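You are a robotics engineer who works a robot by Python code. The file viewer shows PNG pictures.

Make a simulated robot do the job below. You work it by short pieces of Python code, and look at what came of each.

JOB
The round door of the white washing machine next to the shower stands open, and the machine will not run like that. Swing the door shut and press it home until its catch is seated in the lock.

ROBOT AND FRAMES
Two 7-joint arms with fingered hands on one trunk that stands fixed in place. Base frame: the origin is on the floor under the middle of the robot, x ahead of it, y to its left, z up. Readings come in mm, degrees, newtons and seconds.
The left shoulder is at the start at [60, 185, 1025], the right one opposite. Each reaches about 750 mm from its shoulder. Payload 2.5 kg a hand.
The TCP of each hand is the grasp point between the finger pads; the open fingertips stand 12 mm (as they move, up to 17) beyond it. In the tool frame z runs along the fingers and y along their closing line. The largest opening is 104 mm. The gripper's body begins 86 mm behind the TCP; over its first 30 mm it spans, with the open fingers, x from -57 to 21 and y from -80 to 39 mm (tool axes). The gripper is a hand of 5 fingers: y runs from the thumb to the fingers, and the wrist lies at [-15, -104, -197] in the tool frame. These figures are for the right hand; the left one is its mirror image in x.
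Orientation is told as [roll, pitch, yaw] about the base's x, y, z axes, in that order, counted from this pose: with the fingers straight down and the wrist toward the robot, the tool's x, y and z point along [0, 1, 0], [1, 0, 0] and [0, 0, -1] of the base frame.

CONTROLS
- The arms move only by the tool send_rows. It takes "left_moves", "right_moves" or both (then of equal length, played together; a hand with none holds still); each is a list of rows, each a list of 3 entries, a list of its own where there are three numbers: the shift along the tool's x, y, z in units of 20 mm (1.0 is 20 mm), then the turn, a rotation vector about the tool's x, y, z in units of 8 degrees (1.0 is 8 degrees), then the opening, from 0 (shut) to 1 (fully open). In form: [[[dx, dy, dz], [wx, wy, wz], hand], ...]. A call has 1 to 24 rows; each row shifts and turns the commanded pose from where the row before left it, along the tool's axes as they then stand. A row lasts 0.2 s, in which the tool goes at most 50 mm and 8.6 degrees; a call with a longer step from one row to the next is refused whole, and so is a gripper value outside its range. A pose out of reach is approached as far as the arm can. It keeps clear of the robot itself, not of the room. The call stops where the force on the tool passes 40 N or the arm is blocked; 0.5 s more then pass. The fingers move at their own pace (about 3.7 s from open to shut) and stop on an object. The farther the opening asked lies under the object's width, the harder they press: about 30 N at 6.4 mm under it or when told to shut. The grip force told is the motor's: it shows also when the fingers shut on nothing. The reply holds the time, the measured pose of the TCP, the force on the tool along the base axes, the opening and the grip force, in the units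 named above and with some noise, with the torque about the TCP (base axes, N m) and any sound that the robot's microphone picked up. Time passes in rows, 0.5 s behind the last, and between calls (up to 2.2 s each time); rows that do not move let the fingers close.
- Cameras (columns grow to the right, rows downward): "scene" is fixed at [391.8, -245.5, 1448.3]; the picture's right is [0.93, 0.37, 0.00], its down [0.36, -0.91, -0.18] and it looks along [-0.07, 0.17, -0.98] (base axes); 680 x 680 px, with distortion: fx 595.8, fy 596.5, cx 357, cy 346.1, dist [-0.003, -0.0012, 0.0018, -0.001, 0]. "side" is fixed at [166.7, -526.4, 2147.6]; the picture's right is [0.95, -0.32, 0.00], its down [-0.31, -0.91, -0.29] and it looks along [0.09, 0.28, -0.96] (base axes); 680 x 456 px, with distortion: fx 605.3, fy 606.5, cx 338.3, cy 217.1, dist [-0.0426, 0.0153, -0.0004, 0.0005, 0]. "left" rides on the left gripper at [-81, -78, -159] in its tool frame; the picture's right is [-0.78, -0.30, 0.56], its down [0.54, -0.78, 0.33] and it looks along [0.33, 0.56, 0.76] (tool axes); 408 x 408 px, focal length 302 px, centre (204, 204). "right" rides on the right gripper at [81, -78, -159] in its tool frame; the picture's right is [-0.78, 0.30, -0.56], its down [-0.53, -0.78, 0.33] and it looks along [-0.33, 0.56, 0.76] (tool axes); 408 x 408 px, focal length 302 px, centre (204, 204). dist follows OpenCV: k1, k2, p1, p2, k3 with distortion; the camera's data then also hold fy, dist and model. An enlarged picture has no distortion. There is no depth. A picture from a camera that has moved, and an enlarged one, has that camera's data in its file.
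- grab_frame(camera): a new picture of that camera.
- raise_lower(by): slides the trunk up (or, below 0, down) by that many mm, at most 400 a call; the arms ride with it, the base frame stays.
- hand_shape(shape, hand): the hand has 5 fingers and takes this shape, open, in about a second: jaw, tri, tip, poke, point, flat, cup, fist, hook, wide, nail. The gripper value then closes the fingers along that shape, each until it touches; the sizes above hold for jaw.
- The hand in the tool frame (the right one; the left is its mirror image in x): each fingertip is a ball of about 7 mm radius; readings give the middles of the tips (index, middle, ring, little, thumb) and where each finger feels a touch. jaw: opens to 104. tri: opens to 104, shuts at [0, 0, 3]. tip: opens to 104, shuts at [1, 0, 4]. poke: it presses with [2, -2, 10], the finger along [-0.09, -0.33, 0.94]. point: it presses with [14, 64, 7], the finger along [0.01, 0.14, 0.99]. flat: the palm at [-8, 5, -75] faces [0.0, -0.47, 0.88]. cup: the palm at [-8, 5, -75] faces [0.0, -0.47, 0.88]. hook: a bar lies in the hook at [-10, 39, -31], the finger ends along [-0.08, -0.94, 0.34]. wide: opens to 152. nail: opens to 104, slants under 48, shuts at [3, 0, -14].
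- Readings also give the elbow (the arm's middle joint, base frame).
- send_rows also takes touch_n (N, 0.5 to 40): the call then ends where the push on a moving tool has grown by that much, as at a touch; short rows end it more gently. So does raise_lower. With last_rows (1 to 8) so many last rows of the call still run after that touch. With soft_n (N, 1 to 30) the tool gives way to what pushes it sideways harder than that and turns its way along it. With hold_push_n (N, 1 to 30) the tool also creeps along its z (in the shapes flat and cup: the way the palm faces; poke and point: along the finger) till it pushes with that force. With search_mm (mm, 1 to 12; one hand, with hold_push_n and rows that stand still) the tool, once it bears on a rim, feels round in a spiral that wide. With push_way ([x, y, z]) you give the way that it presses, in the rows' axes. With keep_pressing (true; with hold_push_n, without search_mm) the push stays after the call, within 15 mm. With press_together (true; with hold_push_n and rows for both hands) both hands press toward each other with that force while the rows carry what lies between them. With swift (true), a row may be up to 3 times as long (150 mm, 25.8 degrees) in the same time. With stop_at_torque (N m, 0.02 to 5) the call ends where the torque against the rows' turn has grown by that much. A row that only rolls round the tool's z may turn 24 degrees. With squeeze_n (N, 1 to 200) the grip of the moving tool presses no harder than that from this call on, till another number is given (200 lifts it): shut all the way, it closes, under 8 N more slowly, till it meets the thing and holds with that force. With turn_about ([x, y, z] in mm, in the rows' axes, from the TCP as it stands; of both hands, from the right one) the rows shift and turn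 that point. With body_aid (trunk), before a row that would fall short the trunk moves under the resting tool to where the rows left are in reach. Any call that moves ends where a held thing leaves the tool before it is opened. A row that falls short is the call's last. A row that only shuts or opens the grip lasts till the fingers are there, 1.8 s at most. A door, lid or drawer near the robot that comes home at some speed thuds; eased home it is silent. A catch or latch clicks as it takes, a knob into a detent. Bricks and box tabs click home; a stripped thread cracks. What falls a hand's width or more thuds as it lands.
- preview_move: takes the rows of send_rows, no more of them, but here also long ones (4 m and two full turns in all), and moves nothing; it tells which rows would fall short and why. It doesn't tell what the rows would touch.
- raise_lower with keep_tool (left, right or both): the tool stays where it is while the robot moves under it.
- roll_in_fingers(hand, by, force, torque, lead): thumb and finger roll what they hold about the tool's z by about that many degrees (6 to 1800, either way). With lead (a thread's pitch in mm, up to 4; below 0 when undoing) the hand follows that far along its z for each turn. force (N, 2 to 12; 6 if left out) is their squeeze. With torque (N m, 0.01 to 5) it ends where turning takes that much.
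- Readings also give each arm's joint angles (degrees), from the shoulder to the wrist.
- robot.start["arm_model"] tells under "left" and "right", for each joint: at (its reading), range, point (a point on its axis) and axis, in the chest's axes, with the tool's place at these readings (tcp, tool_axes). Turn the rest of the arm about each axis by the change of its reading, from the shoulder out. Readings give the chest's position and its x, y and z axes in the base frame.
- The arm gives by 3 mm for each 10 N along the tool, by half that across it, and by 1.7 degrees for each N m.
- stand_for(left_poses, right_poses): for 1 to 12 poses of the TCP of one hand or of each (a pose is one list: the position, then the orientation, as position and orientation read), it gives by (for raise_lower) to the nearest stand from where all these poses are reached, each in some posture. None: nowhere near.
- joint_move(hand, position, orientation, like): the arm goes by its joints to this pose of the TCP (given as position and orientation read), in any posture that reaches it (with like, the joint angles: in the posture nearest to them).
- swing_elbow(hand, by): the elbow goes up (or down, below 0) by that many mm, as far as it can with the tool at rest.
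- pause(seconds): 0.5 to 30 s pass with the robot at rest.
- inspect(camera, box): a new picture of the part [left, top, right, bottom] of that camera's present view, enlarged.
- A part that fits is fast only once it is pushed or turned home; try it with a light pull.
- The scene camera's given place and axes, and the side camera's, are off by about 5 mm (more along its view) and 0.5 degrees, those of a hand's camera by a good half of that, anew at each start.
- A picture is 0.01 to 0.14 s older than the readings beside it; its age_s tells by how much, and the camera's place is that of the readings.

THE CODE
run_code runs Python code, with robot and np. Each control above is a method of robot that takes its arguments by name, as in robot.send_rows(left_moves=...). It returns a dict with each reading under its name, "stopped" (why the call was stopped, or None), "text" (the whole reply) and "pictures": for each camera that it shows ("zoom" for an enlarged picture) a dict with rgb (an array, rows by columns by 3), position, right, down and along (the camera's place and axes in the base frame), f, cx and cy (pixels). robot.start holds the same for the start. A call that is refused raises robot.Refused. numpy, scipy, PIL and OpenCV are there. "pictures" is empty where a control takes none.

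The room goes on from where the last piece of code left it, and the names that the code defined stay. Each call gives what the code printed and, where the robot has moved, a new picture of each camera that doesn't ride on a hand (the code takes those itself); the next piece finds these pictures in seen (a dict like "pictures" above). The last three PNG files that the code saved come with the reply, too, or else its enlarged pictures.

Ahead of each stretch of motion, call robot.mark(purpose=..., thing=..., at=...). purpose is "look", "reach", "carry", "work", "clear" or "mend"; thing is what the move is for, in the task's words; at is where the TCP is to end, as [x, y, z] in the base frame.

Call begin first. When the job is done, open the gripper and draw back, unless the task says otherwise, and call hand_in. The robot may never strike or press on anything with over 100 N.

Request:
begin()

```text
The code runs in /workdir/runs/start0.
clock: 0.0
left_position: [482.9, 47.8, 770.0]
left_orientation: [0.0, 0.1, 0.0]
left_contact_force: [0.0, -0.1, 0.2]
left_wrist_torque: [0.02, 0.02, 0.0]
left_gripper_width: 103.7
left_grasp_force: 0.0
left_shape: jaw
left_fingertips: [[-5.5, 58.0, 2.8], [11.0, 59.0, 3.6], [27.8, 60.0, -0.1], [43.3, 56.9, -18.6], [0.5, -59.1, 1.1]]
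left_joint angles: [35.3, 6.8, -33.1, 107.1, 4.9, -101.9, 34.4]
left_elbow: [232.8, 204.3, 815.7]
right_position: [275.0, -317.5, 740.1]
right_orientation: [0.0, 0.1, 0.1]
right_contact_force: [0.3, 0.7, 0.1]
right_wrist_torque: [0.0, 0.02, 0.01]
right_gripper_width: 103.6
right_grasp_force: 0.0
right_shape: jaw
right_fingertips: [[6.6, 57.6, 3.2], [-10.6, 59.1, 5.1], [-28.0, 58.7, 0.4], [-43.6, 56.5, -18.6], [0.2, -58.8, 2.7]]
right_joint angles: [-54.4, 44.8, 43.8, 143.6, 49.5, -63.3, 17.9]
right_elbow: [-79.0, -383.8, 904.2]
trunk travel left (down, up): [-580.0, 270.0]
chest position: [1.7, -1.3, 1024.9]
chest axes: [[1.0, 0.0, -0.0022], [0.0, 1.0, 0.0014], [0.0022, -0.0014, 1.0]]
at 0 s; pictures: scene, side
```

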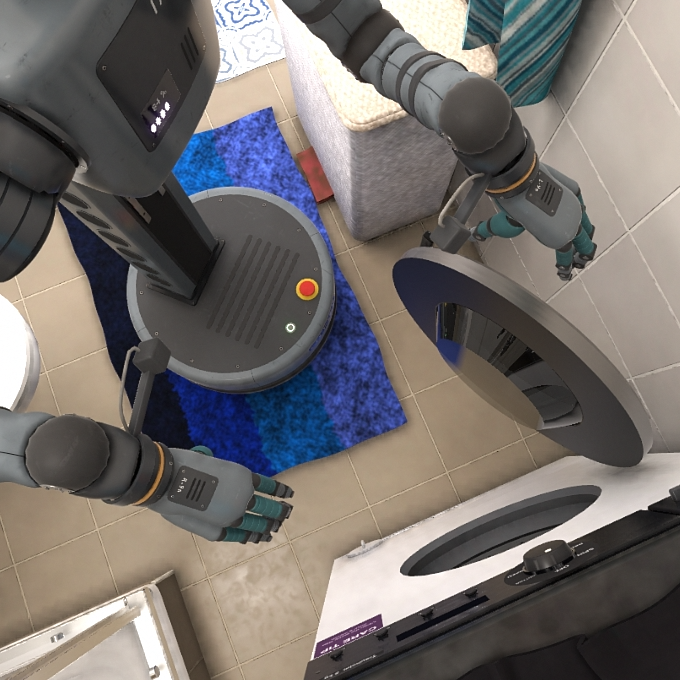

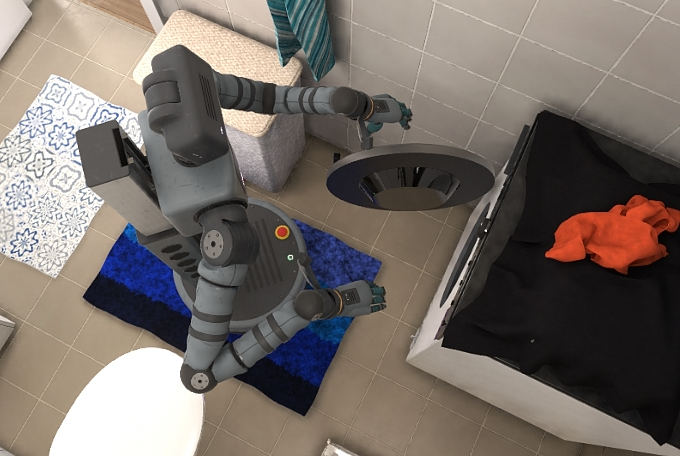

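```python
import numpy as np, cv2, json
from PIL import Image
S=robot.start
print(S.keys())
for k,v in S['pictures'].items():
    print(k,{a:(b if a!='rgb' else b.shape) for a,b in v.items()})
print(json.dumps(S['arm_model']))
def save(p,name,scale=1):
    im=Image.fromarray(p['rgb'])
    if scale!=1: im=im.resize((int(im.width*scale),int(im.height*scale)),Image.LANCZOS)
    im.save(name)
L0=robot.grab_frame(camera='left')['pictures']['left']
R0=robot.grab_frame(camera='right')['pictures']['right']
save(L0,'l0.png',2);save(R0,'r0.png',2)
save(S['pictures']['scene'],'s0.png',2)
```

```text
dict_keys(['stopped', 'text', 'clock', 'left_position', 'left_orientation', 'left_contact_force', 'left_wrist_torque', 'left_gripper_width', 'left_grasp_force', 'left_shape', 'left_fingertips', 'left_joint angles', 'left_elbow', 'right_position', 'right_orientation', 'right_contact_force', 'right_wrist_torque', 'right_gripper_width', 'right_grasp_force', 'right_shape', 'right_fingertips', 'right_joint angles', 'right_elbow', 'trunk travel left (down, up)', 'chest position', 'chest axes', 'pictures', 'arm_model'])
scene {'position': array([ 391.8, -245.5, 1448.3]), 'right': array([0.9304, 0.3665, 0.    ]), 'down': array([ 0.3604, -0.9147, -0.183 ]), 'along': array([-0.0671,  0.1702, -0.9831]), 'f': 595.8, 'cx': 357.0, 'cy': 346.1, 'fy': 596.5, 'dist': array([-0.003 , -0.0012,  0.0018, -0.001 ,  0.    ]), 'model': 'radial', 'age_s': 0.071, 'rgb': (680, 680, 3)}
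right {'position': array([ 197.8, -237.4,  897. ]), 'right': array([ 0.2978, -0.7745,  0.5581]), 'down': array([-0.7767, -0.5364, -0.33  ]), 'along': array([ 0.555 , -0.3352, -0.7614]), 'f': 301.7, 'cx': 204.0, 'cy': 204.0, 'age_s': 0.089, 'rgb': (408, 408, 3)}
left {'position': array([406. , -34.7, 929.9]), 'right': array([-0.296 , -0.7758, -0.5573]), 'down': array([-0.7774,  0.5347, -0.3313]), 'along': array([ 0.555 ,  0.3352, -0.7614]), 'f': 301.7, 'cx': 204.0, 'cy': 204.0, 'age_s': 0.078, 'rgb': (408, 408, 3)}
side {'position': array([ 166.7, -526.4, 2147.6]), 'right': array([ 0.9469, -0.3214,  0.    ]), 'down': array([-0.3073, -0.9054, -0.2928]), 'along': array([ 0.0941,  0.2772, -0.9562]), 'f': 605.3, 'cx': 338.3, 'cy': 217.1, 'fy': 606.5, 'dist': array([-0.0426,  0.0153, -0.0004,  0.0005,  0.    ]), 'model': 'radial', 'age_s': 0.091, 'rgb': (456, 680, 3)}
{"left": {"at": [35.3, 6.83, -33.06, 107.09, 4.92, -101.86, 34.41], "range": [[-66.0, 170.0], [-23.0, 147.0], [-147.0, 147.0], [2.0, 144.0], [-164.0, 164.0], [-115.0, 115.0], [-172.0, 172.0]], "point": [[57.8, 126.2, -0.1], [57.8, 186.4, -0.2], [104.4, 196.0, -65.7], [227.6, 207.4, -210.0], [285.2, 161.5, -169.7], [375.3, 65.8, -56.6], [408.5, 65.7, -100.5]], "axis": [[0.0, -1.0, 0.0014], [0.8149, 0.0008, 0.5796], [-0.5755, -0.1178, 0.8093], [-0.3868, -0.8327, -0.3962], [-0.5197, 0.5518, -0.6523], [-0.4507, -0.8256, -0.3394], [-0.6036, 0.0017, 0.7973]], "slides": [false, false, false, false, false, false, false], "tcp": [480.2, 50.4, -253.6], "tool_axes": [[0.0001, 1.0, -0.0021], [1.0, -0.0001, 0.0022], [0.0022, -0.0021, -1.0]]}, "right": {"at": [-54.37, 44.79, 43.84, 143.61, 49.53, -63.33, 17.86], "range": [[-66.0, 170.0], [-23.0, 147.0], [-147.0, 147.0], [2.0, 144.0], [-164.0, 164.0], [-115.0, 115.0], [-172.0,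 172.0]], "point": [[57.8, -123.4, 0.3], [57.8, -183.6, 0.3], [11.1, -240.7, -33.2], [-81.3, -383.8, -117.3], [2.4, -377.6, -114.4], [166.9, -329.8, -87.4], [200.1, -329.8, -131.3]], "axis": [[0.0, -1.0, 0.0014], [-0.5843, 0.0011, 0.8115], [-0.5759, -0.7051, -0.4137], [0.0076, -0.5106, 0.8598], [0.9486, 0.2757, 0.1554], [0.2456, -0.951, 0.1879], [0.6042, -0.0014, -0.7968]], "slides": [false, false, false, false, false, false, false], "tcp": [271.9, -315.2, -284.4], "tool_axes": [[-0.0013, 1.0, -0.0028], [1.0, 0.0013, 0.003], [0.003, -0.0028, -1.0]]}}
at 0 s; pictures: l0.png, r0.png, s0.png
```

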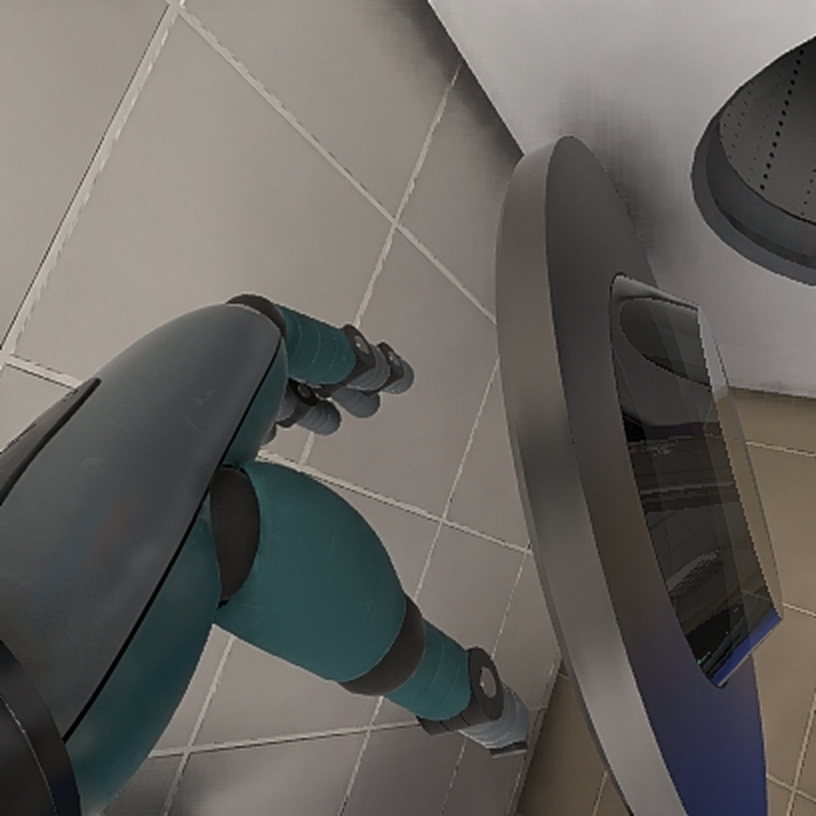

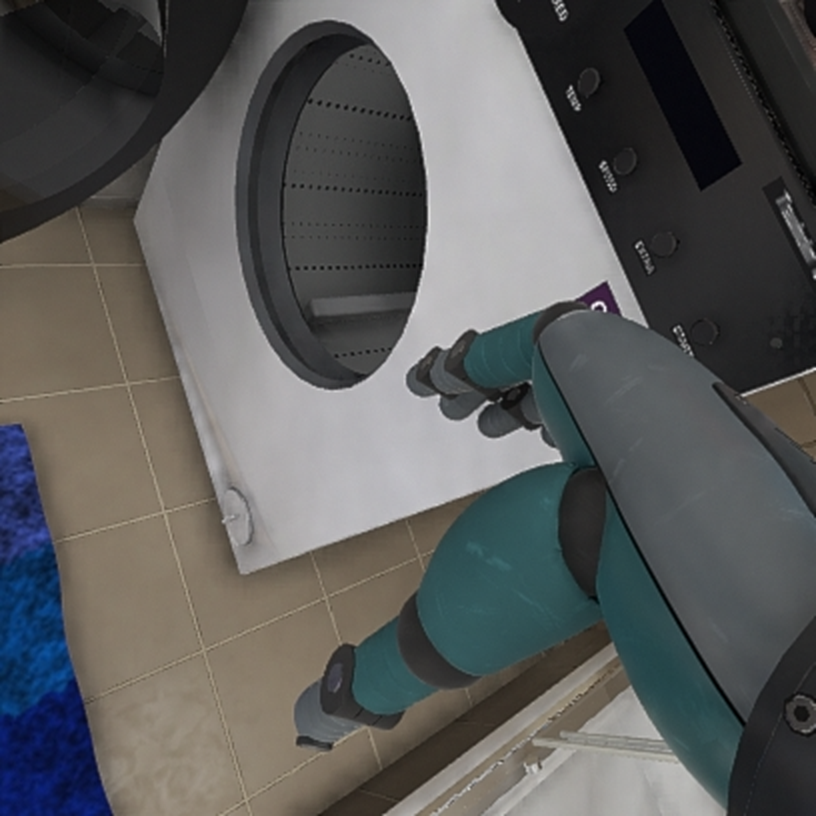

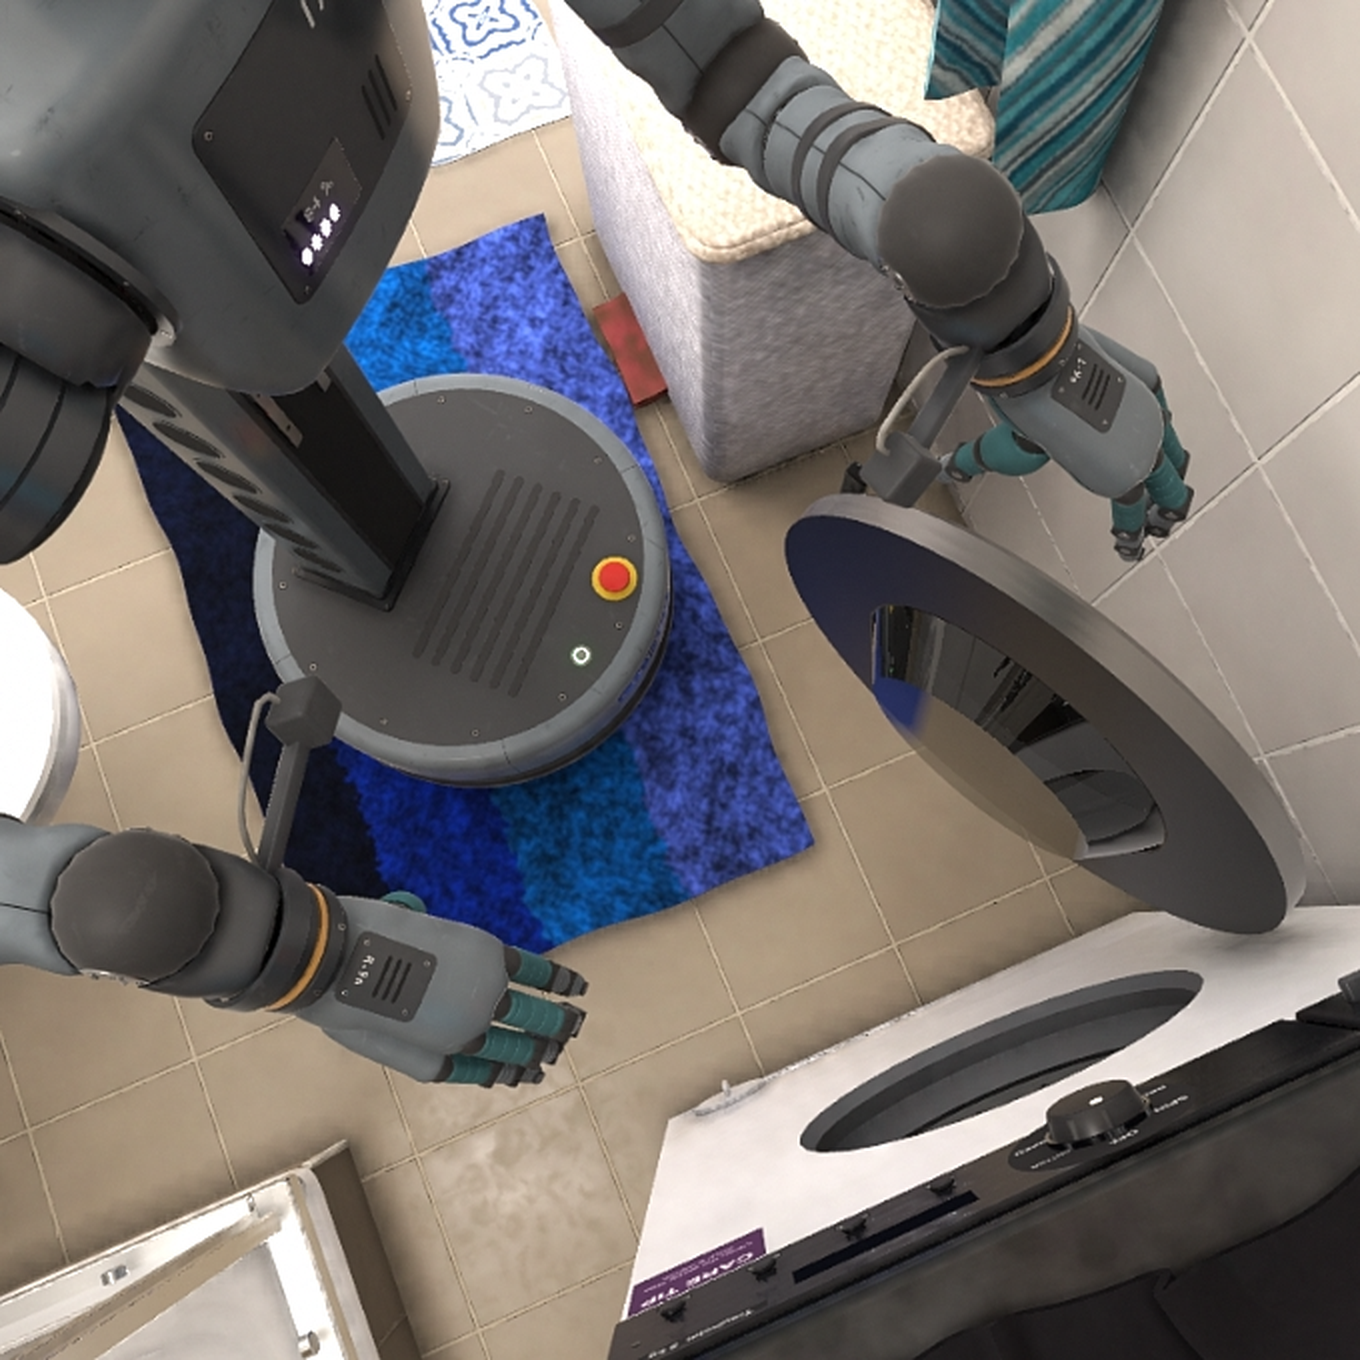

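```python
Z1=robot.inspect(camera='scene',box=[370,190,680,500])['pictures']['zoom']
Z2=robot.inspect(camera='side',box=[310,70,550,310])['pictures']['zoom']
Z3=robot.inspect(camera='scene',box=[300,380,680,680])['pictures']['zoom']
for z in (Z1,Z2,Z3): print({a:(b if a!='rgb' else b.shape) for a,b in z.items()})
save(Z1,'z1.png',1.5);save(Z2,'z2.png',1.5);save(Z3,'z3.png',1.5)
```

```text
{'position': array([ 391.8, -245.5, 1448.3]), 'right': array([0.9304, 0.3665, 0.    ]), 'down': array([ 0.3604, -0.9147, -0.183 ]), 'along': array([-0.0671,  0.1702, -0.9831]), 'f': 1301.5, 'cx': -28.5, 'cy': 343.5, 'age_s': 0.071, 'rgb': (680, 680, 3)}
{'position': array([ 166.7, -526.4, 2147.6]), 'right': array([ 0.9469, -0.3214,  0.    ]), 'down': array([-0.3073, -0.9054, -0.2928]), 'along': array([ 0.0941,  0.2772, -0.9562]), 'f': 1143.9, 'cx': 165.4, 'cy': 279.1, 'age_s': 0.091, 'rgb': (455, 680, 3)}
{'position': array([ 391.8, -245.5, 1448.3]), 'right': array([0.9304, 0.3665, 0.    ]), 'down': array([ 0.3604, -0.9147, -0.183 ]), 'along': array([-0.0671,  0.1702, -0.9831]), 'f': 1064.0, 'cx': 101.7, 'cy': 40.7, 'age_s': 0.071, 'rgb': (680, 680, 3)}
at 0 s; pictures: z1.png, z2.png, z3.png
```

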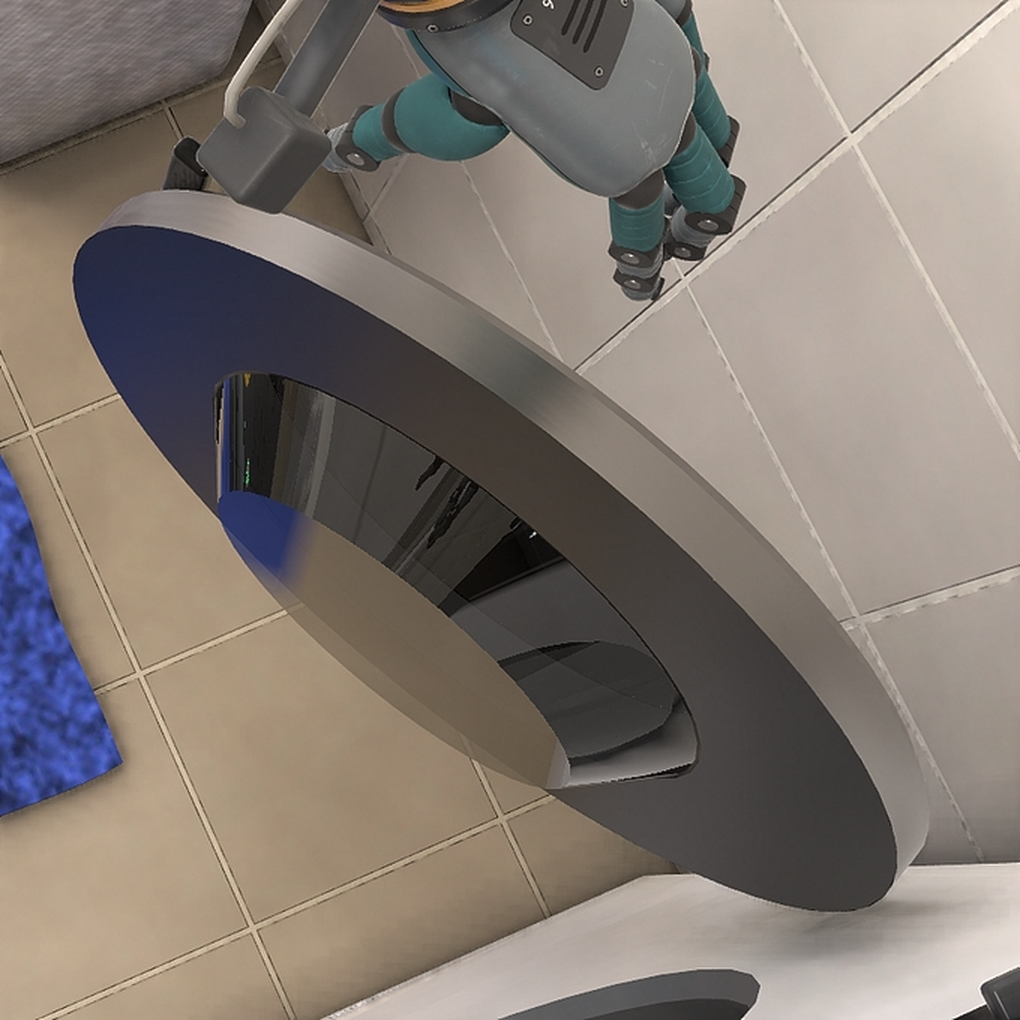

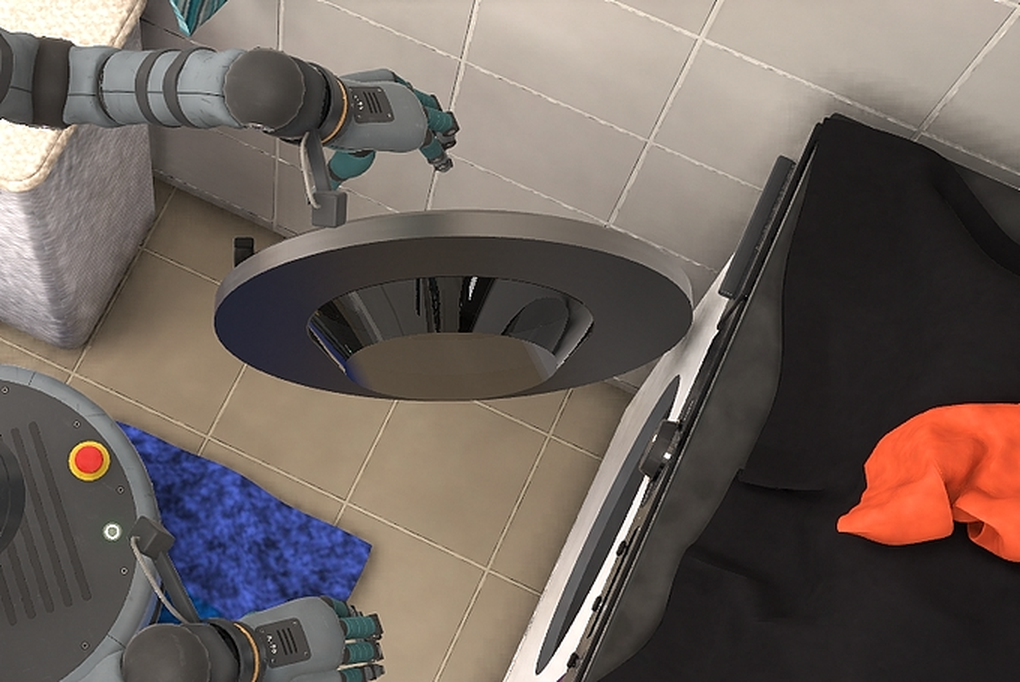

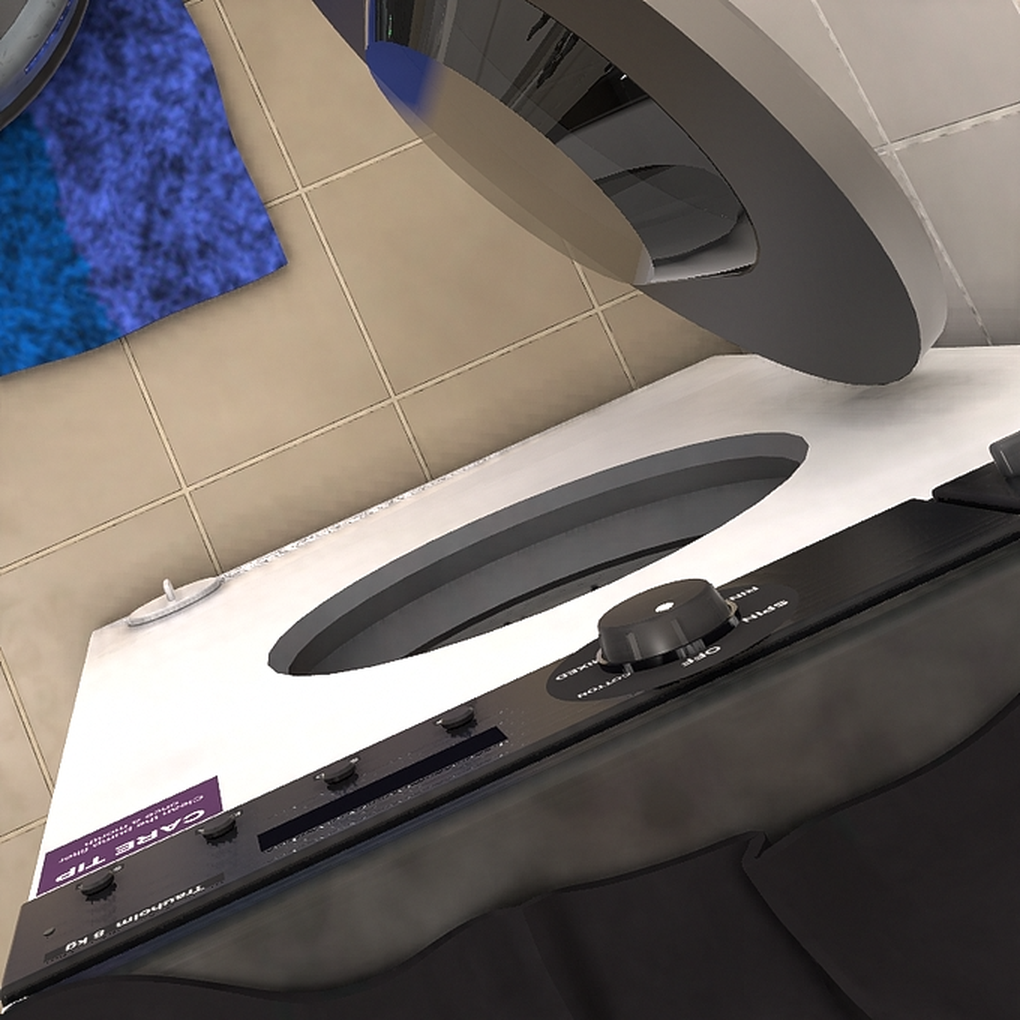

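```python
from scipy.optimize import least_squares
from scipy.spatial.transform import Rotation as Rot
def ray(p,u,v,s=1):
    u=(u+0.5)/s-0.5; v=(v+0.5)/s-0.5
    fy=p.get('fy',p['f'])
    if 'dist' in p:
        K=np.array([[p['f'],0,p['cx']],[0,fy,p['cy']],[0,0,1.]])
        x,y=cv2.undistortPoints(np.array([[[u,v]]],float),K,np.array(p['dist']))[0,0]
    else: x,y=(u-p['cx'])/p['f'],(v-p['cy'])/fy
    d=x*np.array(p['right'])+y*np.array(p['down'])+np.array(p['along'])
    return np.array(p['position']),d/np.linalg.norm(d)
def proj(p,P,s=1):
    P=np.atleast_2d(P)-p['position']
    X=np.c_[P@p['right'],P@p['down'],P@p['along']]
    fy=p.get('fy',p['f'])
    K=np.array([[p['f'],0,p['cx']],[0,fy,p['cy']],[0,0,1.]])
    uv=cv2.projectPoints(X,np.zeros(3),np.zeros(3),K,np.array(p.get('dist',np.zeros(5))))[0][:,0]
    uv[X[:,2]<10]=1e5
    return (uv+0.5)*s-0.5
def onz(p,u,v,z,s=1):
    o,d=ray(p,u,v,s); return o+d*(z-o[2])/d[2]
def tri(*obs):
    A=np.zeros((3,3));b=np.zeros(3)
    rs=[ray(*o) for o in obs]
    for o,d in rs:
        M=np.eye(3)-np.outer(d,d);A+=M;b+=M@o
    P=np.linalg.solve(A,b)
    return P.round(1),[round(float(np.linalg.norm(np.cross(P-o,d))),1) for o,d in rs]
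def circ(c,ang,r,off=0,n=720):
    t=np.linspace(0,2*np.pi,n)
    a=np.radians(ang); nn=np.array([np.cos(a),np.sin(a),0]); h=np.array([-np.sin(a),np.cos(a),0])
    return np.array(c)+off*nn+r*(np.outer(np.cos(t),h)+np.outer(np.sin(t),[0,0,1]))
def dist2(p,s,pts,C):
    uv=proj(p,C,s); pts=np.array(pts,float)
    A=uv[:-1];B=uv[1:];AB=B-A
    t=np.clip(((pts[:,None]-A)*AB).sum(-1)/((AB**2).sum(-1)+1e-9),0,1)
    return np.linalg.norm(pts[:,None]-(A+t[...,None]*AB),axis=-1).min(1)/s
in1=[(73,275),(82,243),(105,228),(135,224),(200,237),(300,279),(400,337),(530,427),(650,528),(750,629),(820,712),(870,790),(896,860),(885,895),(840,911),(790,906),(720,884),(650,850),(580,808),(200,497),(150,437),(100,360),(80,315)]
in2=[(215,320),(235,288),(300,258),(380,242),(460,236),(550,243),(630,262),(680,293),(692,317),(675,345),(620,373),(550,391),(450,400),(350,394),(280,375),(230,348)]
inL=[(567,137),(552,160),(545,220),(548,300),(570,440),(600,570),(640,700),(688,815),(600,170),(630,222),(655,280),(760,700),(766,800)]
outL=[(522,158),(503,200),(496,270),(500,370),(520,500),(555,640),(600,750),(630,815)]
out1=[(125,200),(165,190),(300,220),(400,262),(570,370),(700,482),(800,590),(880,690),(928,800)]
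out2=[(280,240),(370,216),(460,209),(560,217),(640,240)]
def res(x):
    C=circ(x[:3],x[3],x[4]);C2=circ(x[:3],x[3],x[4],x[5])
    return np.r_[dist2(Z1,1.5,in1,C)*.75,dist2(Z2,1.5,in2,C),dist2(L0,2,inL,C)*1.5,dist2(L0,2,outL,C2),dist2(Z1,1.5,out1,C2)*.5,dist2(Z2,1.5,out2,C2)*.5]
f=least_squares(res,[500,-80,480,70,230,35],loss='soft_l1');D=f.x;print('door',D.round(1),np.abs(f.fun).mean())
opR=[(330,20),(290,37),(255,95),(237,180),(238,260),(262,335),(300,378),(340,389),(380,367),(410,310),(426,220),(418,130),(390,65),(360,30)]
op3=[(268,660),(290,625),(350,580),(450,525),(550,481),(650,449),(740,433),(795,435),(808,453),(790,482),(740,518),(650,568),(500,631),(400,661),(310,675),(280,672)]
op2=[(678,376),(650,415),(610,480),(570,560),(545,630),(538,672),(560,645),(600,570),(675,400)]
def res(x):
    C=circ(x[:3],x[3],x[4])
    return np.r_[dist2(Z3,1.5,op3,C),dist2(R0,2,opR,C)*1.5,dist2(Z2,1.5,op2,C)*.5]
f=least_squares(res,[620,-380,480,140,150],loss='soft_l1');O=f.x;print('open',O.round(1),np.abs(f.fun).mean())
SC=S['pictures']['scene'];SD=S['pictures']['side']
print('corner bottom near',tri((Z3,92,632,1.5),(R0,241,574,2),(SD,406,361,1)))
print('corner bottom far',tri((Z3,712,356,1.5),(R0,133,220,2),(Z2,625,410,1.5)))
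print('wall base',onz(Z2,160,178,0,1.5),onz(Z2,275,232,0,1.5),onz(Z2,630,392,0,1.5),onz(Z1,365,222,0,1.5),onz(Z1,280,60,0,1.5),onz(L0,520,815,0,2),onz(L0,560,660,0,2),onz(R0,100,209,0,2))
print('handle',tri((Z1,187,143,1.5),(Z2,244,241,1.5)))
print('basket top corner',tri((SC,705,255,2),(SD,258,138,1)),tri((SC,990,140,2),(SD,303,66,1)))
from PIL import ImageDraw
def overlay(p,s,curves,name):
    im=Image.fromarray(p['rgb']);im=im.resize((int(im.width*s),int(im.height*s)),Image.LANCZOS);d=ImageDraw.Draw(im)
    for C,col in curves:
        uv=proj(p,C,s)
        for a in uv:
            if abs(a).max()<5000: d.ellipse([a[0]-.7,a[1]-.7,a[0]+.7,a[1]+.7],fill=col)
    im.save(name)
cur=[(circ(D[:3],D[3],D[4],n=200),'red'),(circ(D[:3],D[3],D[4],D[5],n=200),'lime'),(circ(O[:3],O[3],O[4],n=200),'yellow')]
overlay(SC,2,cur,'o1.png');overlay(Z2,1.5,cur,'o2.png');overlay(L0,2,cur,'o3.png')
```

```text
door [561.8 -17.8 475.8  69.6 244.6 157.1] 8.172710457811256
open [ 644.6 -264.5  448.6  134.4  171.8] 1.5035747004635183
corner bottom near (array([ 428.6, -475.2,   10.3]), [4.6, 3.2, 3.8])
corner bottom far (array([853.3, -54.5,  -5.2]), [6.6, 1.8, 5.1])
wall base [374.36873989 461.31334269   0.        ] [497.28298573 335.21146554   0.        ] [865.25650398 -30.11332132   0.        ] [502.32347886 336.82254495   0.        ] [395.66220465 438.54728035   0.        ] [3.85977513e+02 4.37325058e+02 1.13686838e-13] [546.15168159 290.30455705   0.        ] [828.75996773  -9.59307961   0.        ]
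handle (array([369. ,  84.6, 634. ]), [2.8, 2.8])
basket top corner (array([183.3, 252.3, 530.4]), [6.4, 6.4]) (array([371.4, 388.6, 606.4]), [4.4, 4.4])
at 0 s; pictures: o1.png, o2.png, o3.png
```

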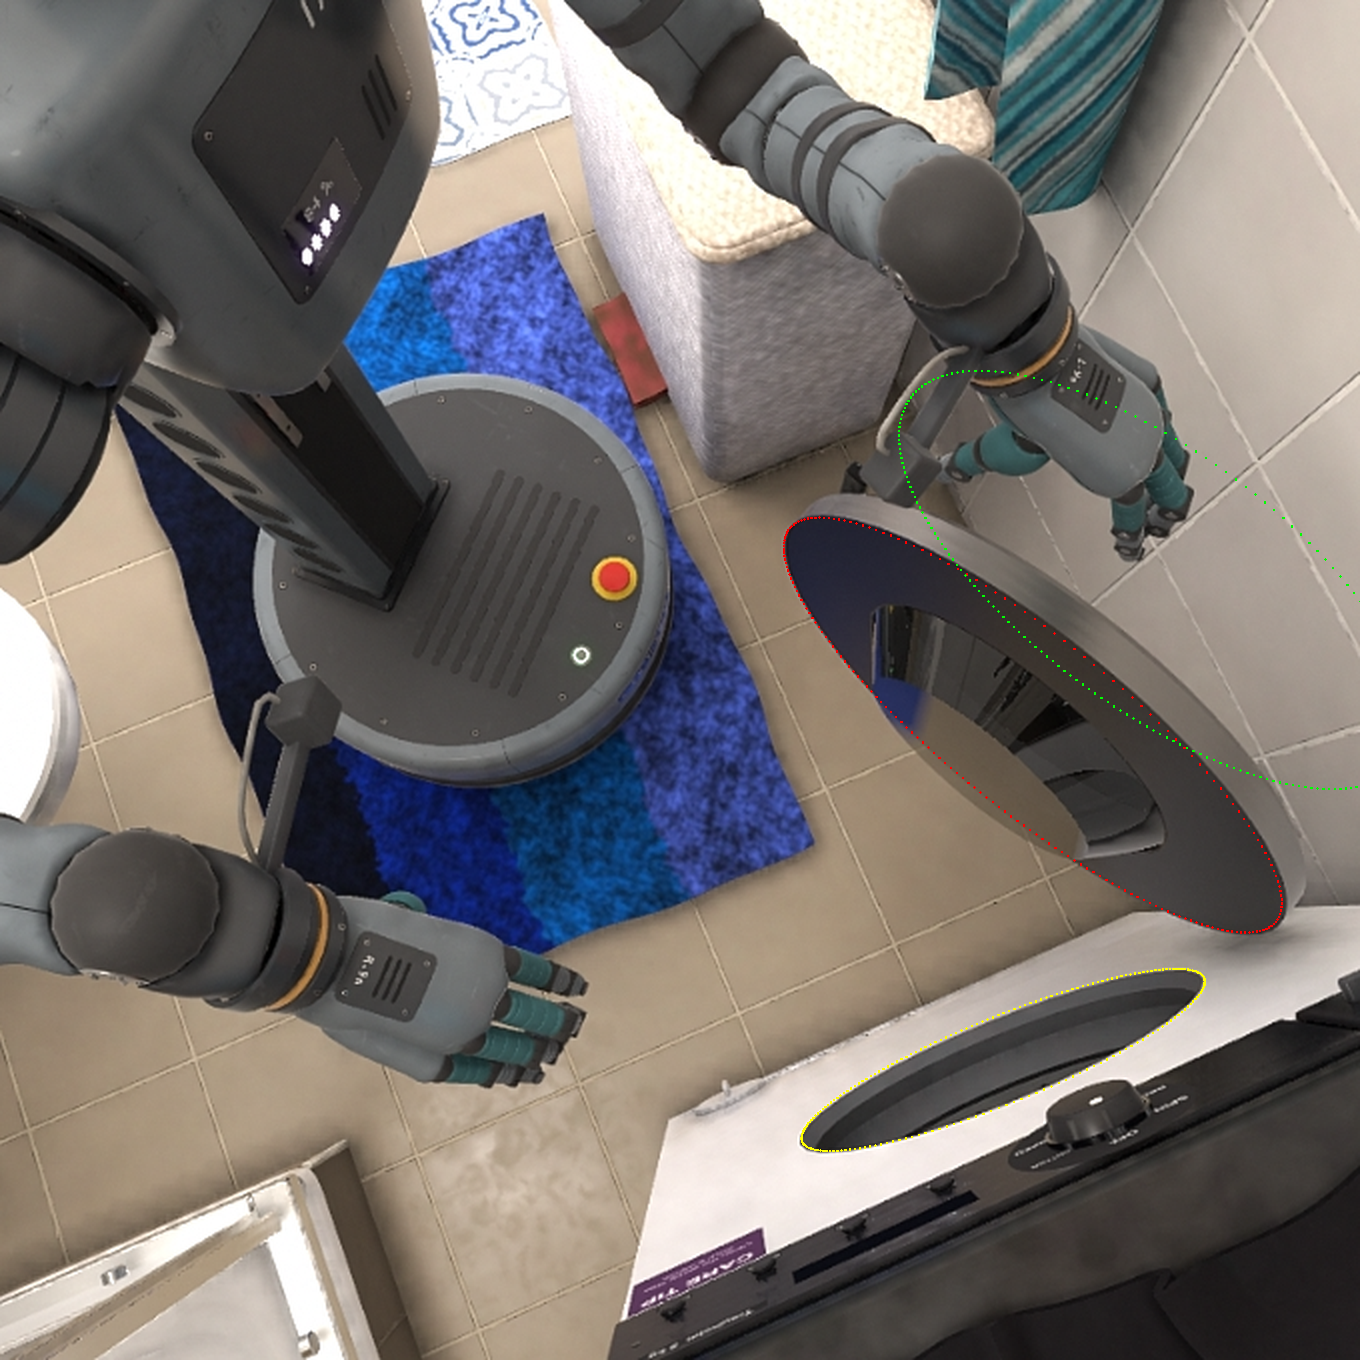

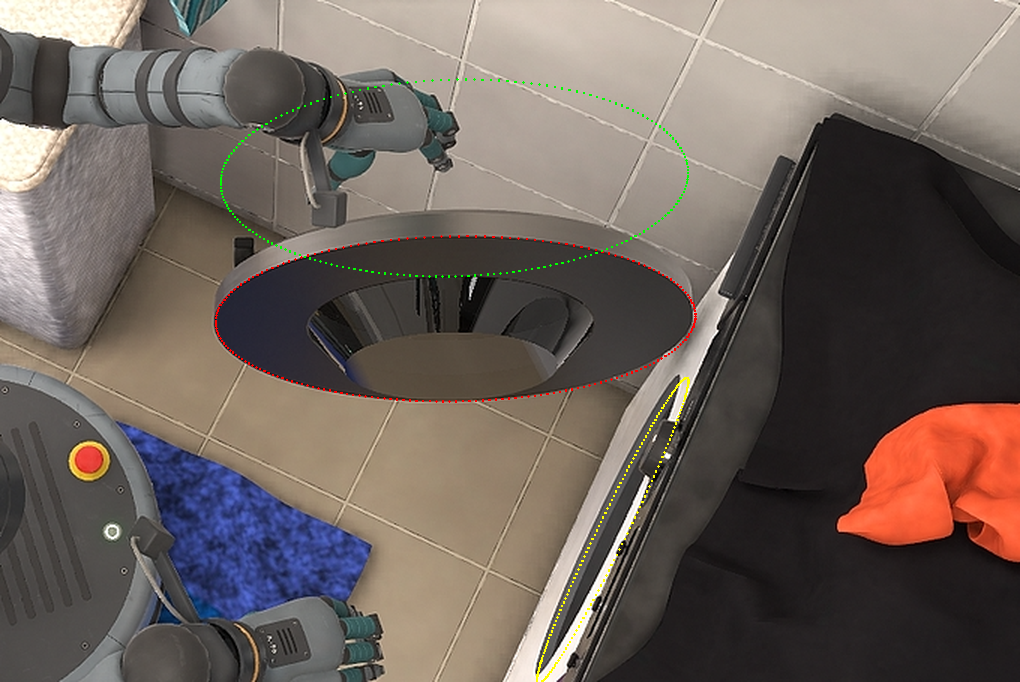

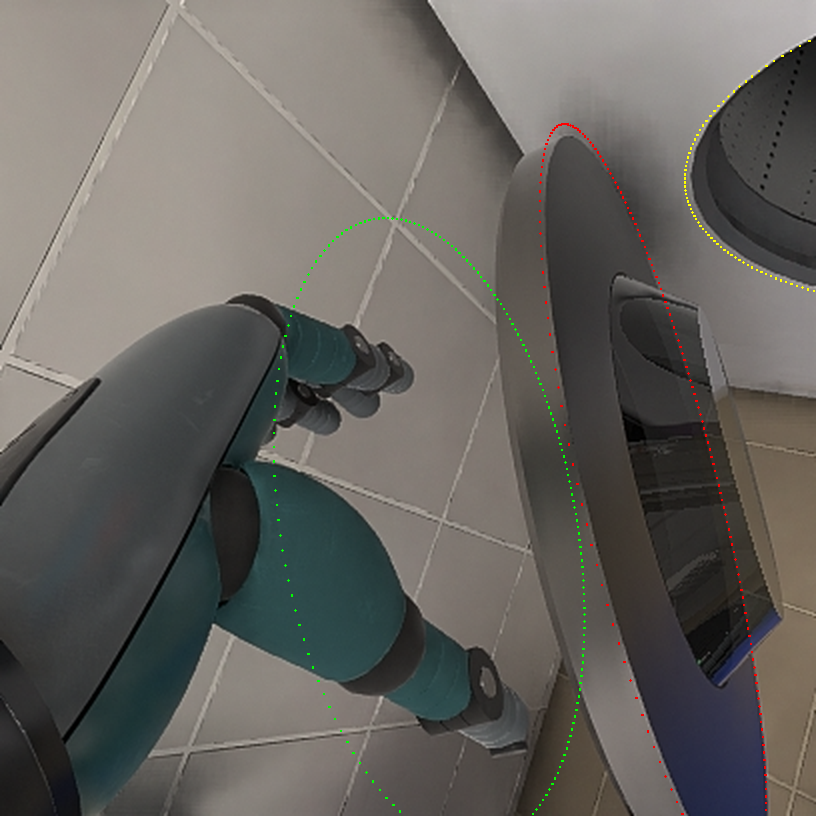

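```python
def adj(p,e):
    q=dict(p);R=Rot.from_rotvec(np.radians(e[3:6])).as_matrix()
    q['position']=np.array(p['position'])+e[:3]
    for k in('right','down','along'): q[k]=R@np.array(p[k])
    return q
def unpack(x):
    e=x[16:].reshape(4,6)
    return dict(sc=adj(SC,e[0]),z1=adj(Z1,e[0]),z3=adj(Z3,e[0]),sd=adj(SD,e[1]),z2=adj(Z2,e[1]),l=adj(L0,e[2]),r=adj(R0,e[3])),e
def res(x):
    c,e=unpack(x)
    C=circ(x[:3],x[3],x[4],n=240);C2=circ(x[:3],x[3],x[4],x[5],n=240)
    Co=circ([x[6],x[7],x[2]],x[8],x[9],n=240)
    A=np.array([x[10],x[11],x[14]]);B=np.array([x[12],x[13],x[14]])
    r=[dist2(c['z1'],1.5,in1,C)*.75,dist2(c['z2'],1.5,in2,C),dist2(c['l'],2,inL,C)*1.5,dist2(c['l'],2,outL,C2),dist2(c['z1'],1.5,out1,C2)*.3,dist2(c['z2'],1.5,out2,C2)*.5,
       dist2(c['z3'],1.5,op3,Co),dist2(c['r'],2,opR,Co)*1.5,dist2(c['z2'],1.5,op2,Co)*.5,dist2(c['l'],2,[(814,37),(750,75),(705,130),(692,180),(710,232),(760,268),(812,285)],Co)]
    for cam,u,v,s,P in[('z3',92,632,1.5,A),('r',241,574,2,A),('sd',406,361,1,A),('z3',712,356,1.5,B),('r',133,220,2,B)]:
        r.append((proj(c[cam],P,s)[0]-[u,v])/s*.7)
    # floor tile crossings
    for grp in [[('z1',139,673,1.5),('z2',345,503,1.5)],[('z1',250,927,1.5),('z2',487,570,1.5),('r',128,384,2)],[('z1',501,820,1.5),('z2',550,436,1.5),('r',93,265,2)]]:
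        Ps=np.array([onz(c[g[0]],g[1],g[2],0,g[3]) for g in grp]); r.append(((Ps-Ps.mean(0))[:,:2]/2).ravel())
    sig=np.array([[5,5,7,.4,.4,.4]]*2+[[3,3,3,.3,.3,.3]]*2)
    r.append((e/sig).ravel()); r.append([x[15]])
    return np.concatenate(r)
for grp in [[(Z1,139,673,1.5),(Z2,345,503,1.5)],[(Z1,250,927,1.5),(Z2,487,570,1.5),(R0,128,384,2)],[(Z1,501,820,1.5),(Z2,550,436,1.5),(R0,93,265,2)]]:
    print([onz(g[0],g[1],g[2],0,g[3]).round() for g in grp])
x0=np.r_[562,-18,470,69.6,244,32,644,-264,134.4,170,428,-475,853,-54,5,0,np.zeros(24)]
f=least_squares(res,x0,loss='soft_l1',x_scale=np.r_[np.ones(16),np.tile([1,1,1,.1,.1,.1],4)],diff_step=None,max_nfev=150)
X=f.x;print(X[:16].round(1));print(X[16:].reshape(4,6).round(2));print(np.abs(f.fun).mean())
cams,E=unpack(X)
cur=[(circ(X[:3],X[3],X[4],n=200),'red'),(circ(X[:3],X[3],X[4],X[5],n=200),'lime'),(circ([X[6],X[7],X[2]],X[8],X[9],n=200),'yellow')]
overlay(cams['z1'],1.5,cur,'o1.png');overlay(cams['z2'],1.5,cur,'o2.png');overlay(cams['l'],2,cur,'o3.png')
```

```text
[array([462., -56.,   0.]), array([460., -51.,   0.])]
[array([ 602., -200.,    0.]), array([ 601., -192.,    0.]), array([ 597., -196.,    0.])]
[array([747., -60.,   0.]), array([743., -52.,   0.]), array([735., -56.,   0.])]
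[ 564.   -17.8  464.1   69.7  244.8   25.8  638.9 -263.5  134.6  166.1
  433.4 -478.3  850.9  -62.2    9.     0. ]
[[ 1.10e-01  3.53e+00 -1.72e+01 -1.90e-01 -1.80e-01  2.60e-01]
 [-1.50e+00  1.27e+00  1.90e+00 -2.40e-01 -1.10e-01  4.00e-02]
 [-1.00e-02 -2.25e+00  1.30e-01  1.00e-01 -1.30e-01 -1.50e-01]
 [ 4.90e-01  3.20e-01  1.65e+00 -2.80e-01 -3.60e-01  5.00e-02]]
0.529659893680078
at 0 s; pictures: o1.png, o2.png, o3.png
```

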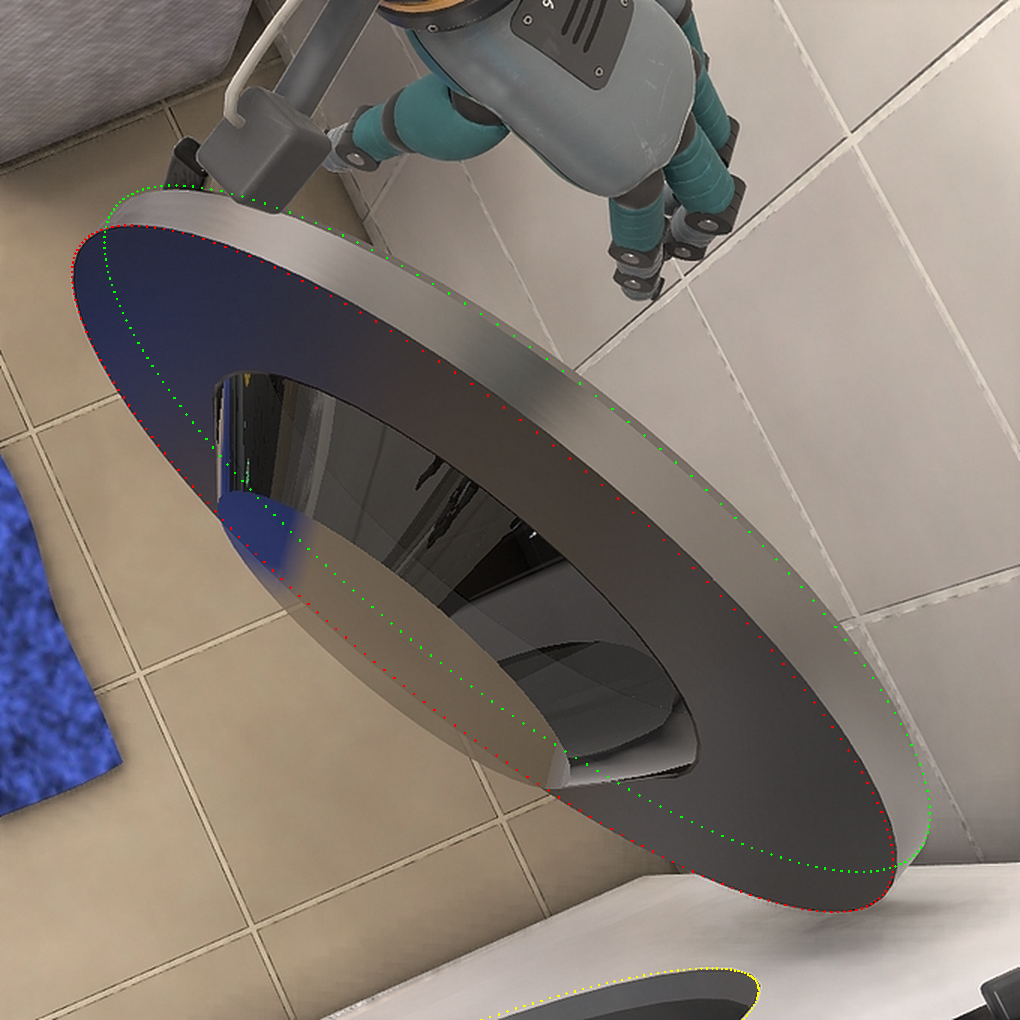

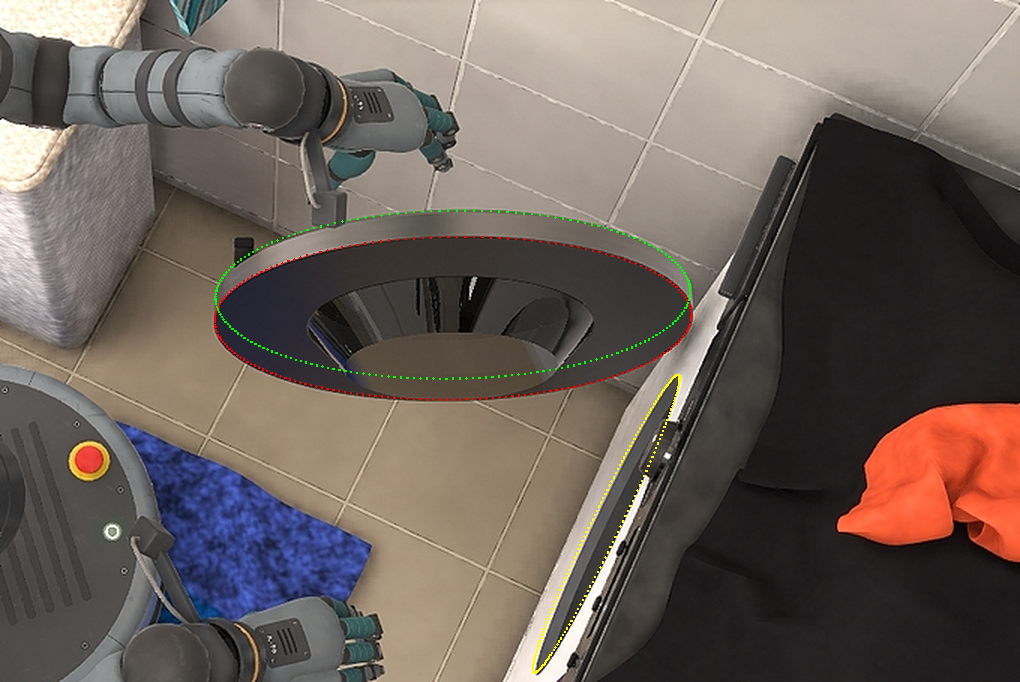

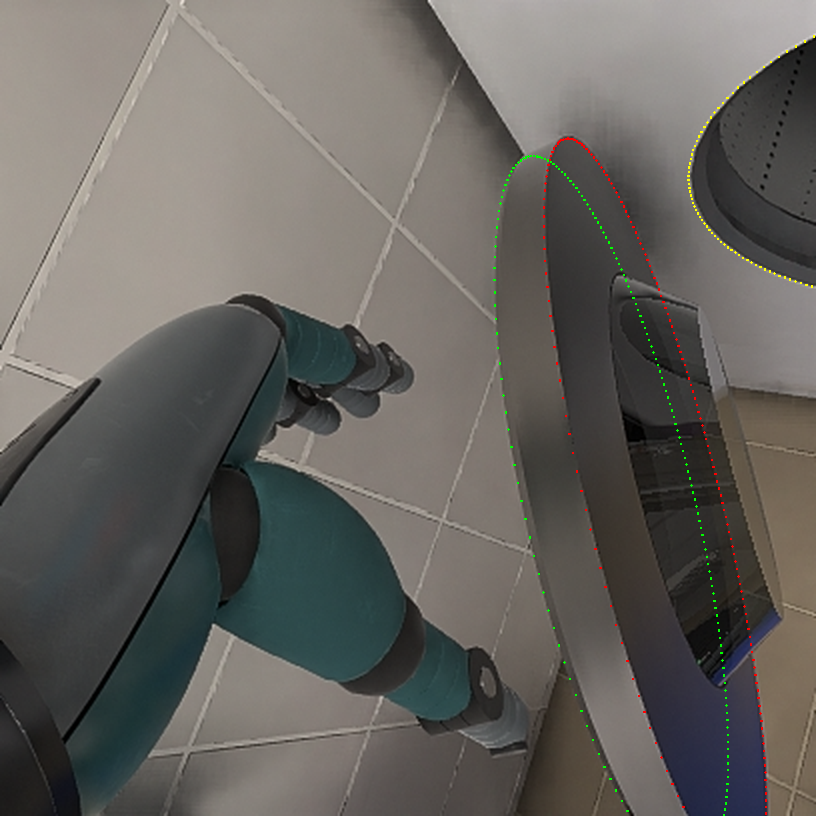

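```python
a0,a1=X[3],X[8]; zc=X[2]; Rd=X[4]
def u(a): return np.array([np.cos(np.radians(a)),np.sin(np.radians(a)),0.])
c0=np.array([X[0],X[1],0]); c1=np.array([X[6],X[7],0])+3*u(a1)
Rz=lambda a:Rot.from_euler('z',a,degrees=True).as_matrix()
M=Rz(a1-a0)[:2,:2]; H=np.r_[np.linalg.solve(np.eye(2)-M,c1[:2]-M@c0[:2]),0]
print('hinge',H,'centre in door frame r,n',(c0-H)@u(a0+90),(c0-H)@u(a0))
for z in (480,520,560,600):
    for cam,uu,vv in (('z1',187,143),('z2',244,241)):
        P=onz(cams[cam],uu,vv,z,1.5);print(z,cam,'handle r,n',((P-H)@u(a0+90)).round(),((P-H)@u(a0)).round())
print('basket bottom',onz(cams['sc'],718,483,0,2),onz(cams['z2'],75,348,0,1.5),onz(cams['z2'],155,215,0,1.5))
for z in (500,550,600,650): print(z,onz(cams['sc'],705,258,z,2).round(),onz(cams['sd'],258,138,z).round(),onz(cams['sc'],992,145,z,2).round(),onz(cams['sd'],303,66,z).round())
print('toilet',[onz(cams['sd'],a,b,430).round() for a,b in((160,348),(200,370),(204,420))],onz(cams['sc'],75,700,430,2).round())
print('towel',tri((cams['sc'],1030,213,2),(cams['sd'],317,80,1)))
Z4=robot.inspect(camera='scene',box=[395,205,475,285])['pictures']['zoom']
Z5=robot.inspect(camera='side',box=[305,125,395,185])['pictures']['zoom']
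Z6=robot.inspect(camera='right',box=[90,0,290,220])['pictures']['zoom']
save(Z4,'z4.png');save(Z5,'z5.png');save(Z6,'z6.png')
```

```text
hinge [791.62333314 -82.39808818   0.        ] centre in door frame r,n 235.88858979909924 -18.520692428961194
480 z1 handle r,n 477.0 64.0
480 z2 handle r,n 453.0 67.0
520 z1 handle r,n 470.0 49.0
520 z2 handle r,n 452.0 50.0
560 z1 handle r,n 464.0 34.0
560 z2 handle r,n 452.0 33.0
600 z1 handle r,n 457.0 19.0
600 z2 handle r,n 451.0 17.0
basket bottom [202.14289943 251.78634888   0.        ] [194.07625828 254.92620787   0.        ] [352.88178457 402.91319244   0.        ]
500 [184. 262. 500.] [183. 254. 500.] [375. 455. 500.] [383. 441. 500.]
550 [195. 235. 550.] [182. 230. 550.] [376. 418. 550.] [376. 412. 550.]
600 [206. 208. 600.] [182. 207. 600.] [377. 380. 600.] [370. 383. 600.]
650 [217. 181. 650.] [181. 183. 650.] [378. 343. 650.] [363. 353. 650.]
toilet [array([-258., -237.,  430.]), array([-167., -330.,  430.]), array([-192., -461.,  430.])] [-178. -280.  430.]
towel (array([416.4, 380.6, 520.2]), [13.5, 13.5])
at 0 s; pictures: z4.png, z5.png, z6.png
```

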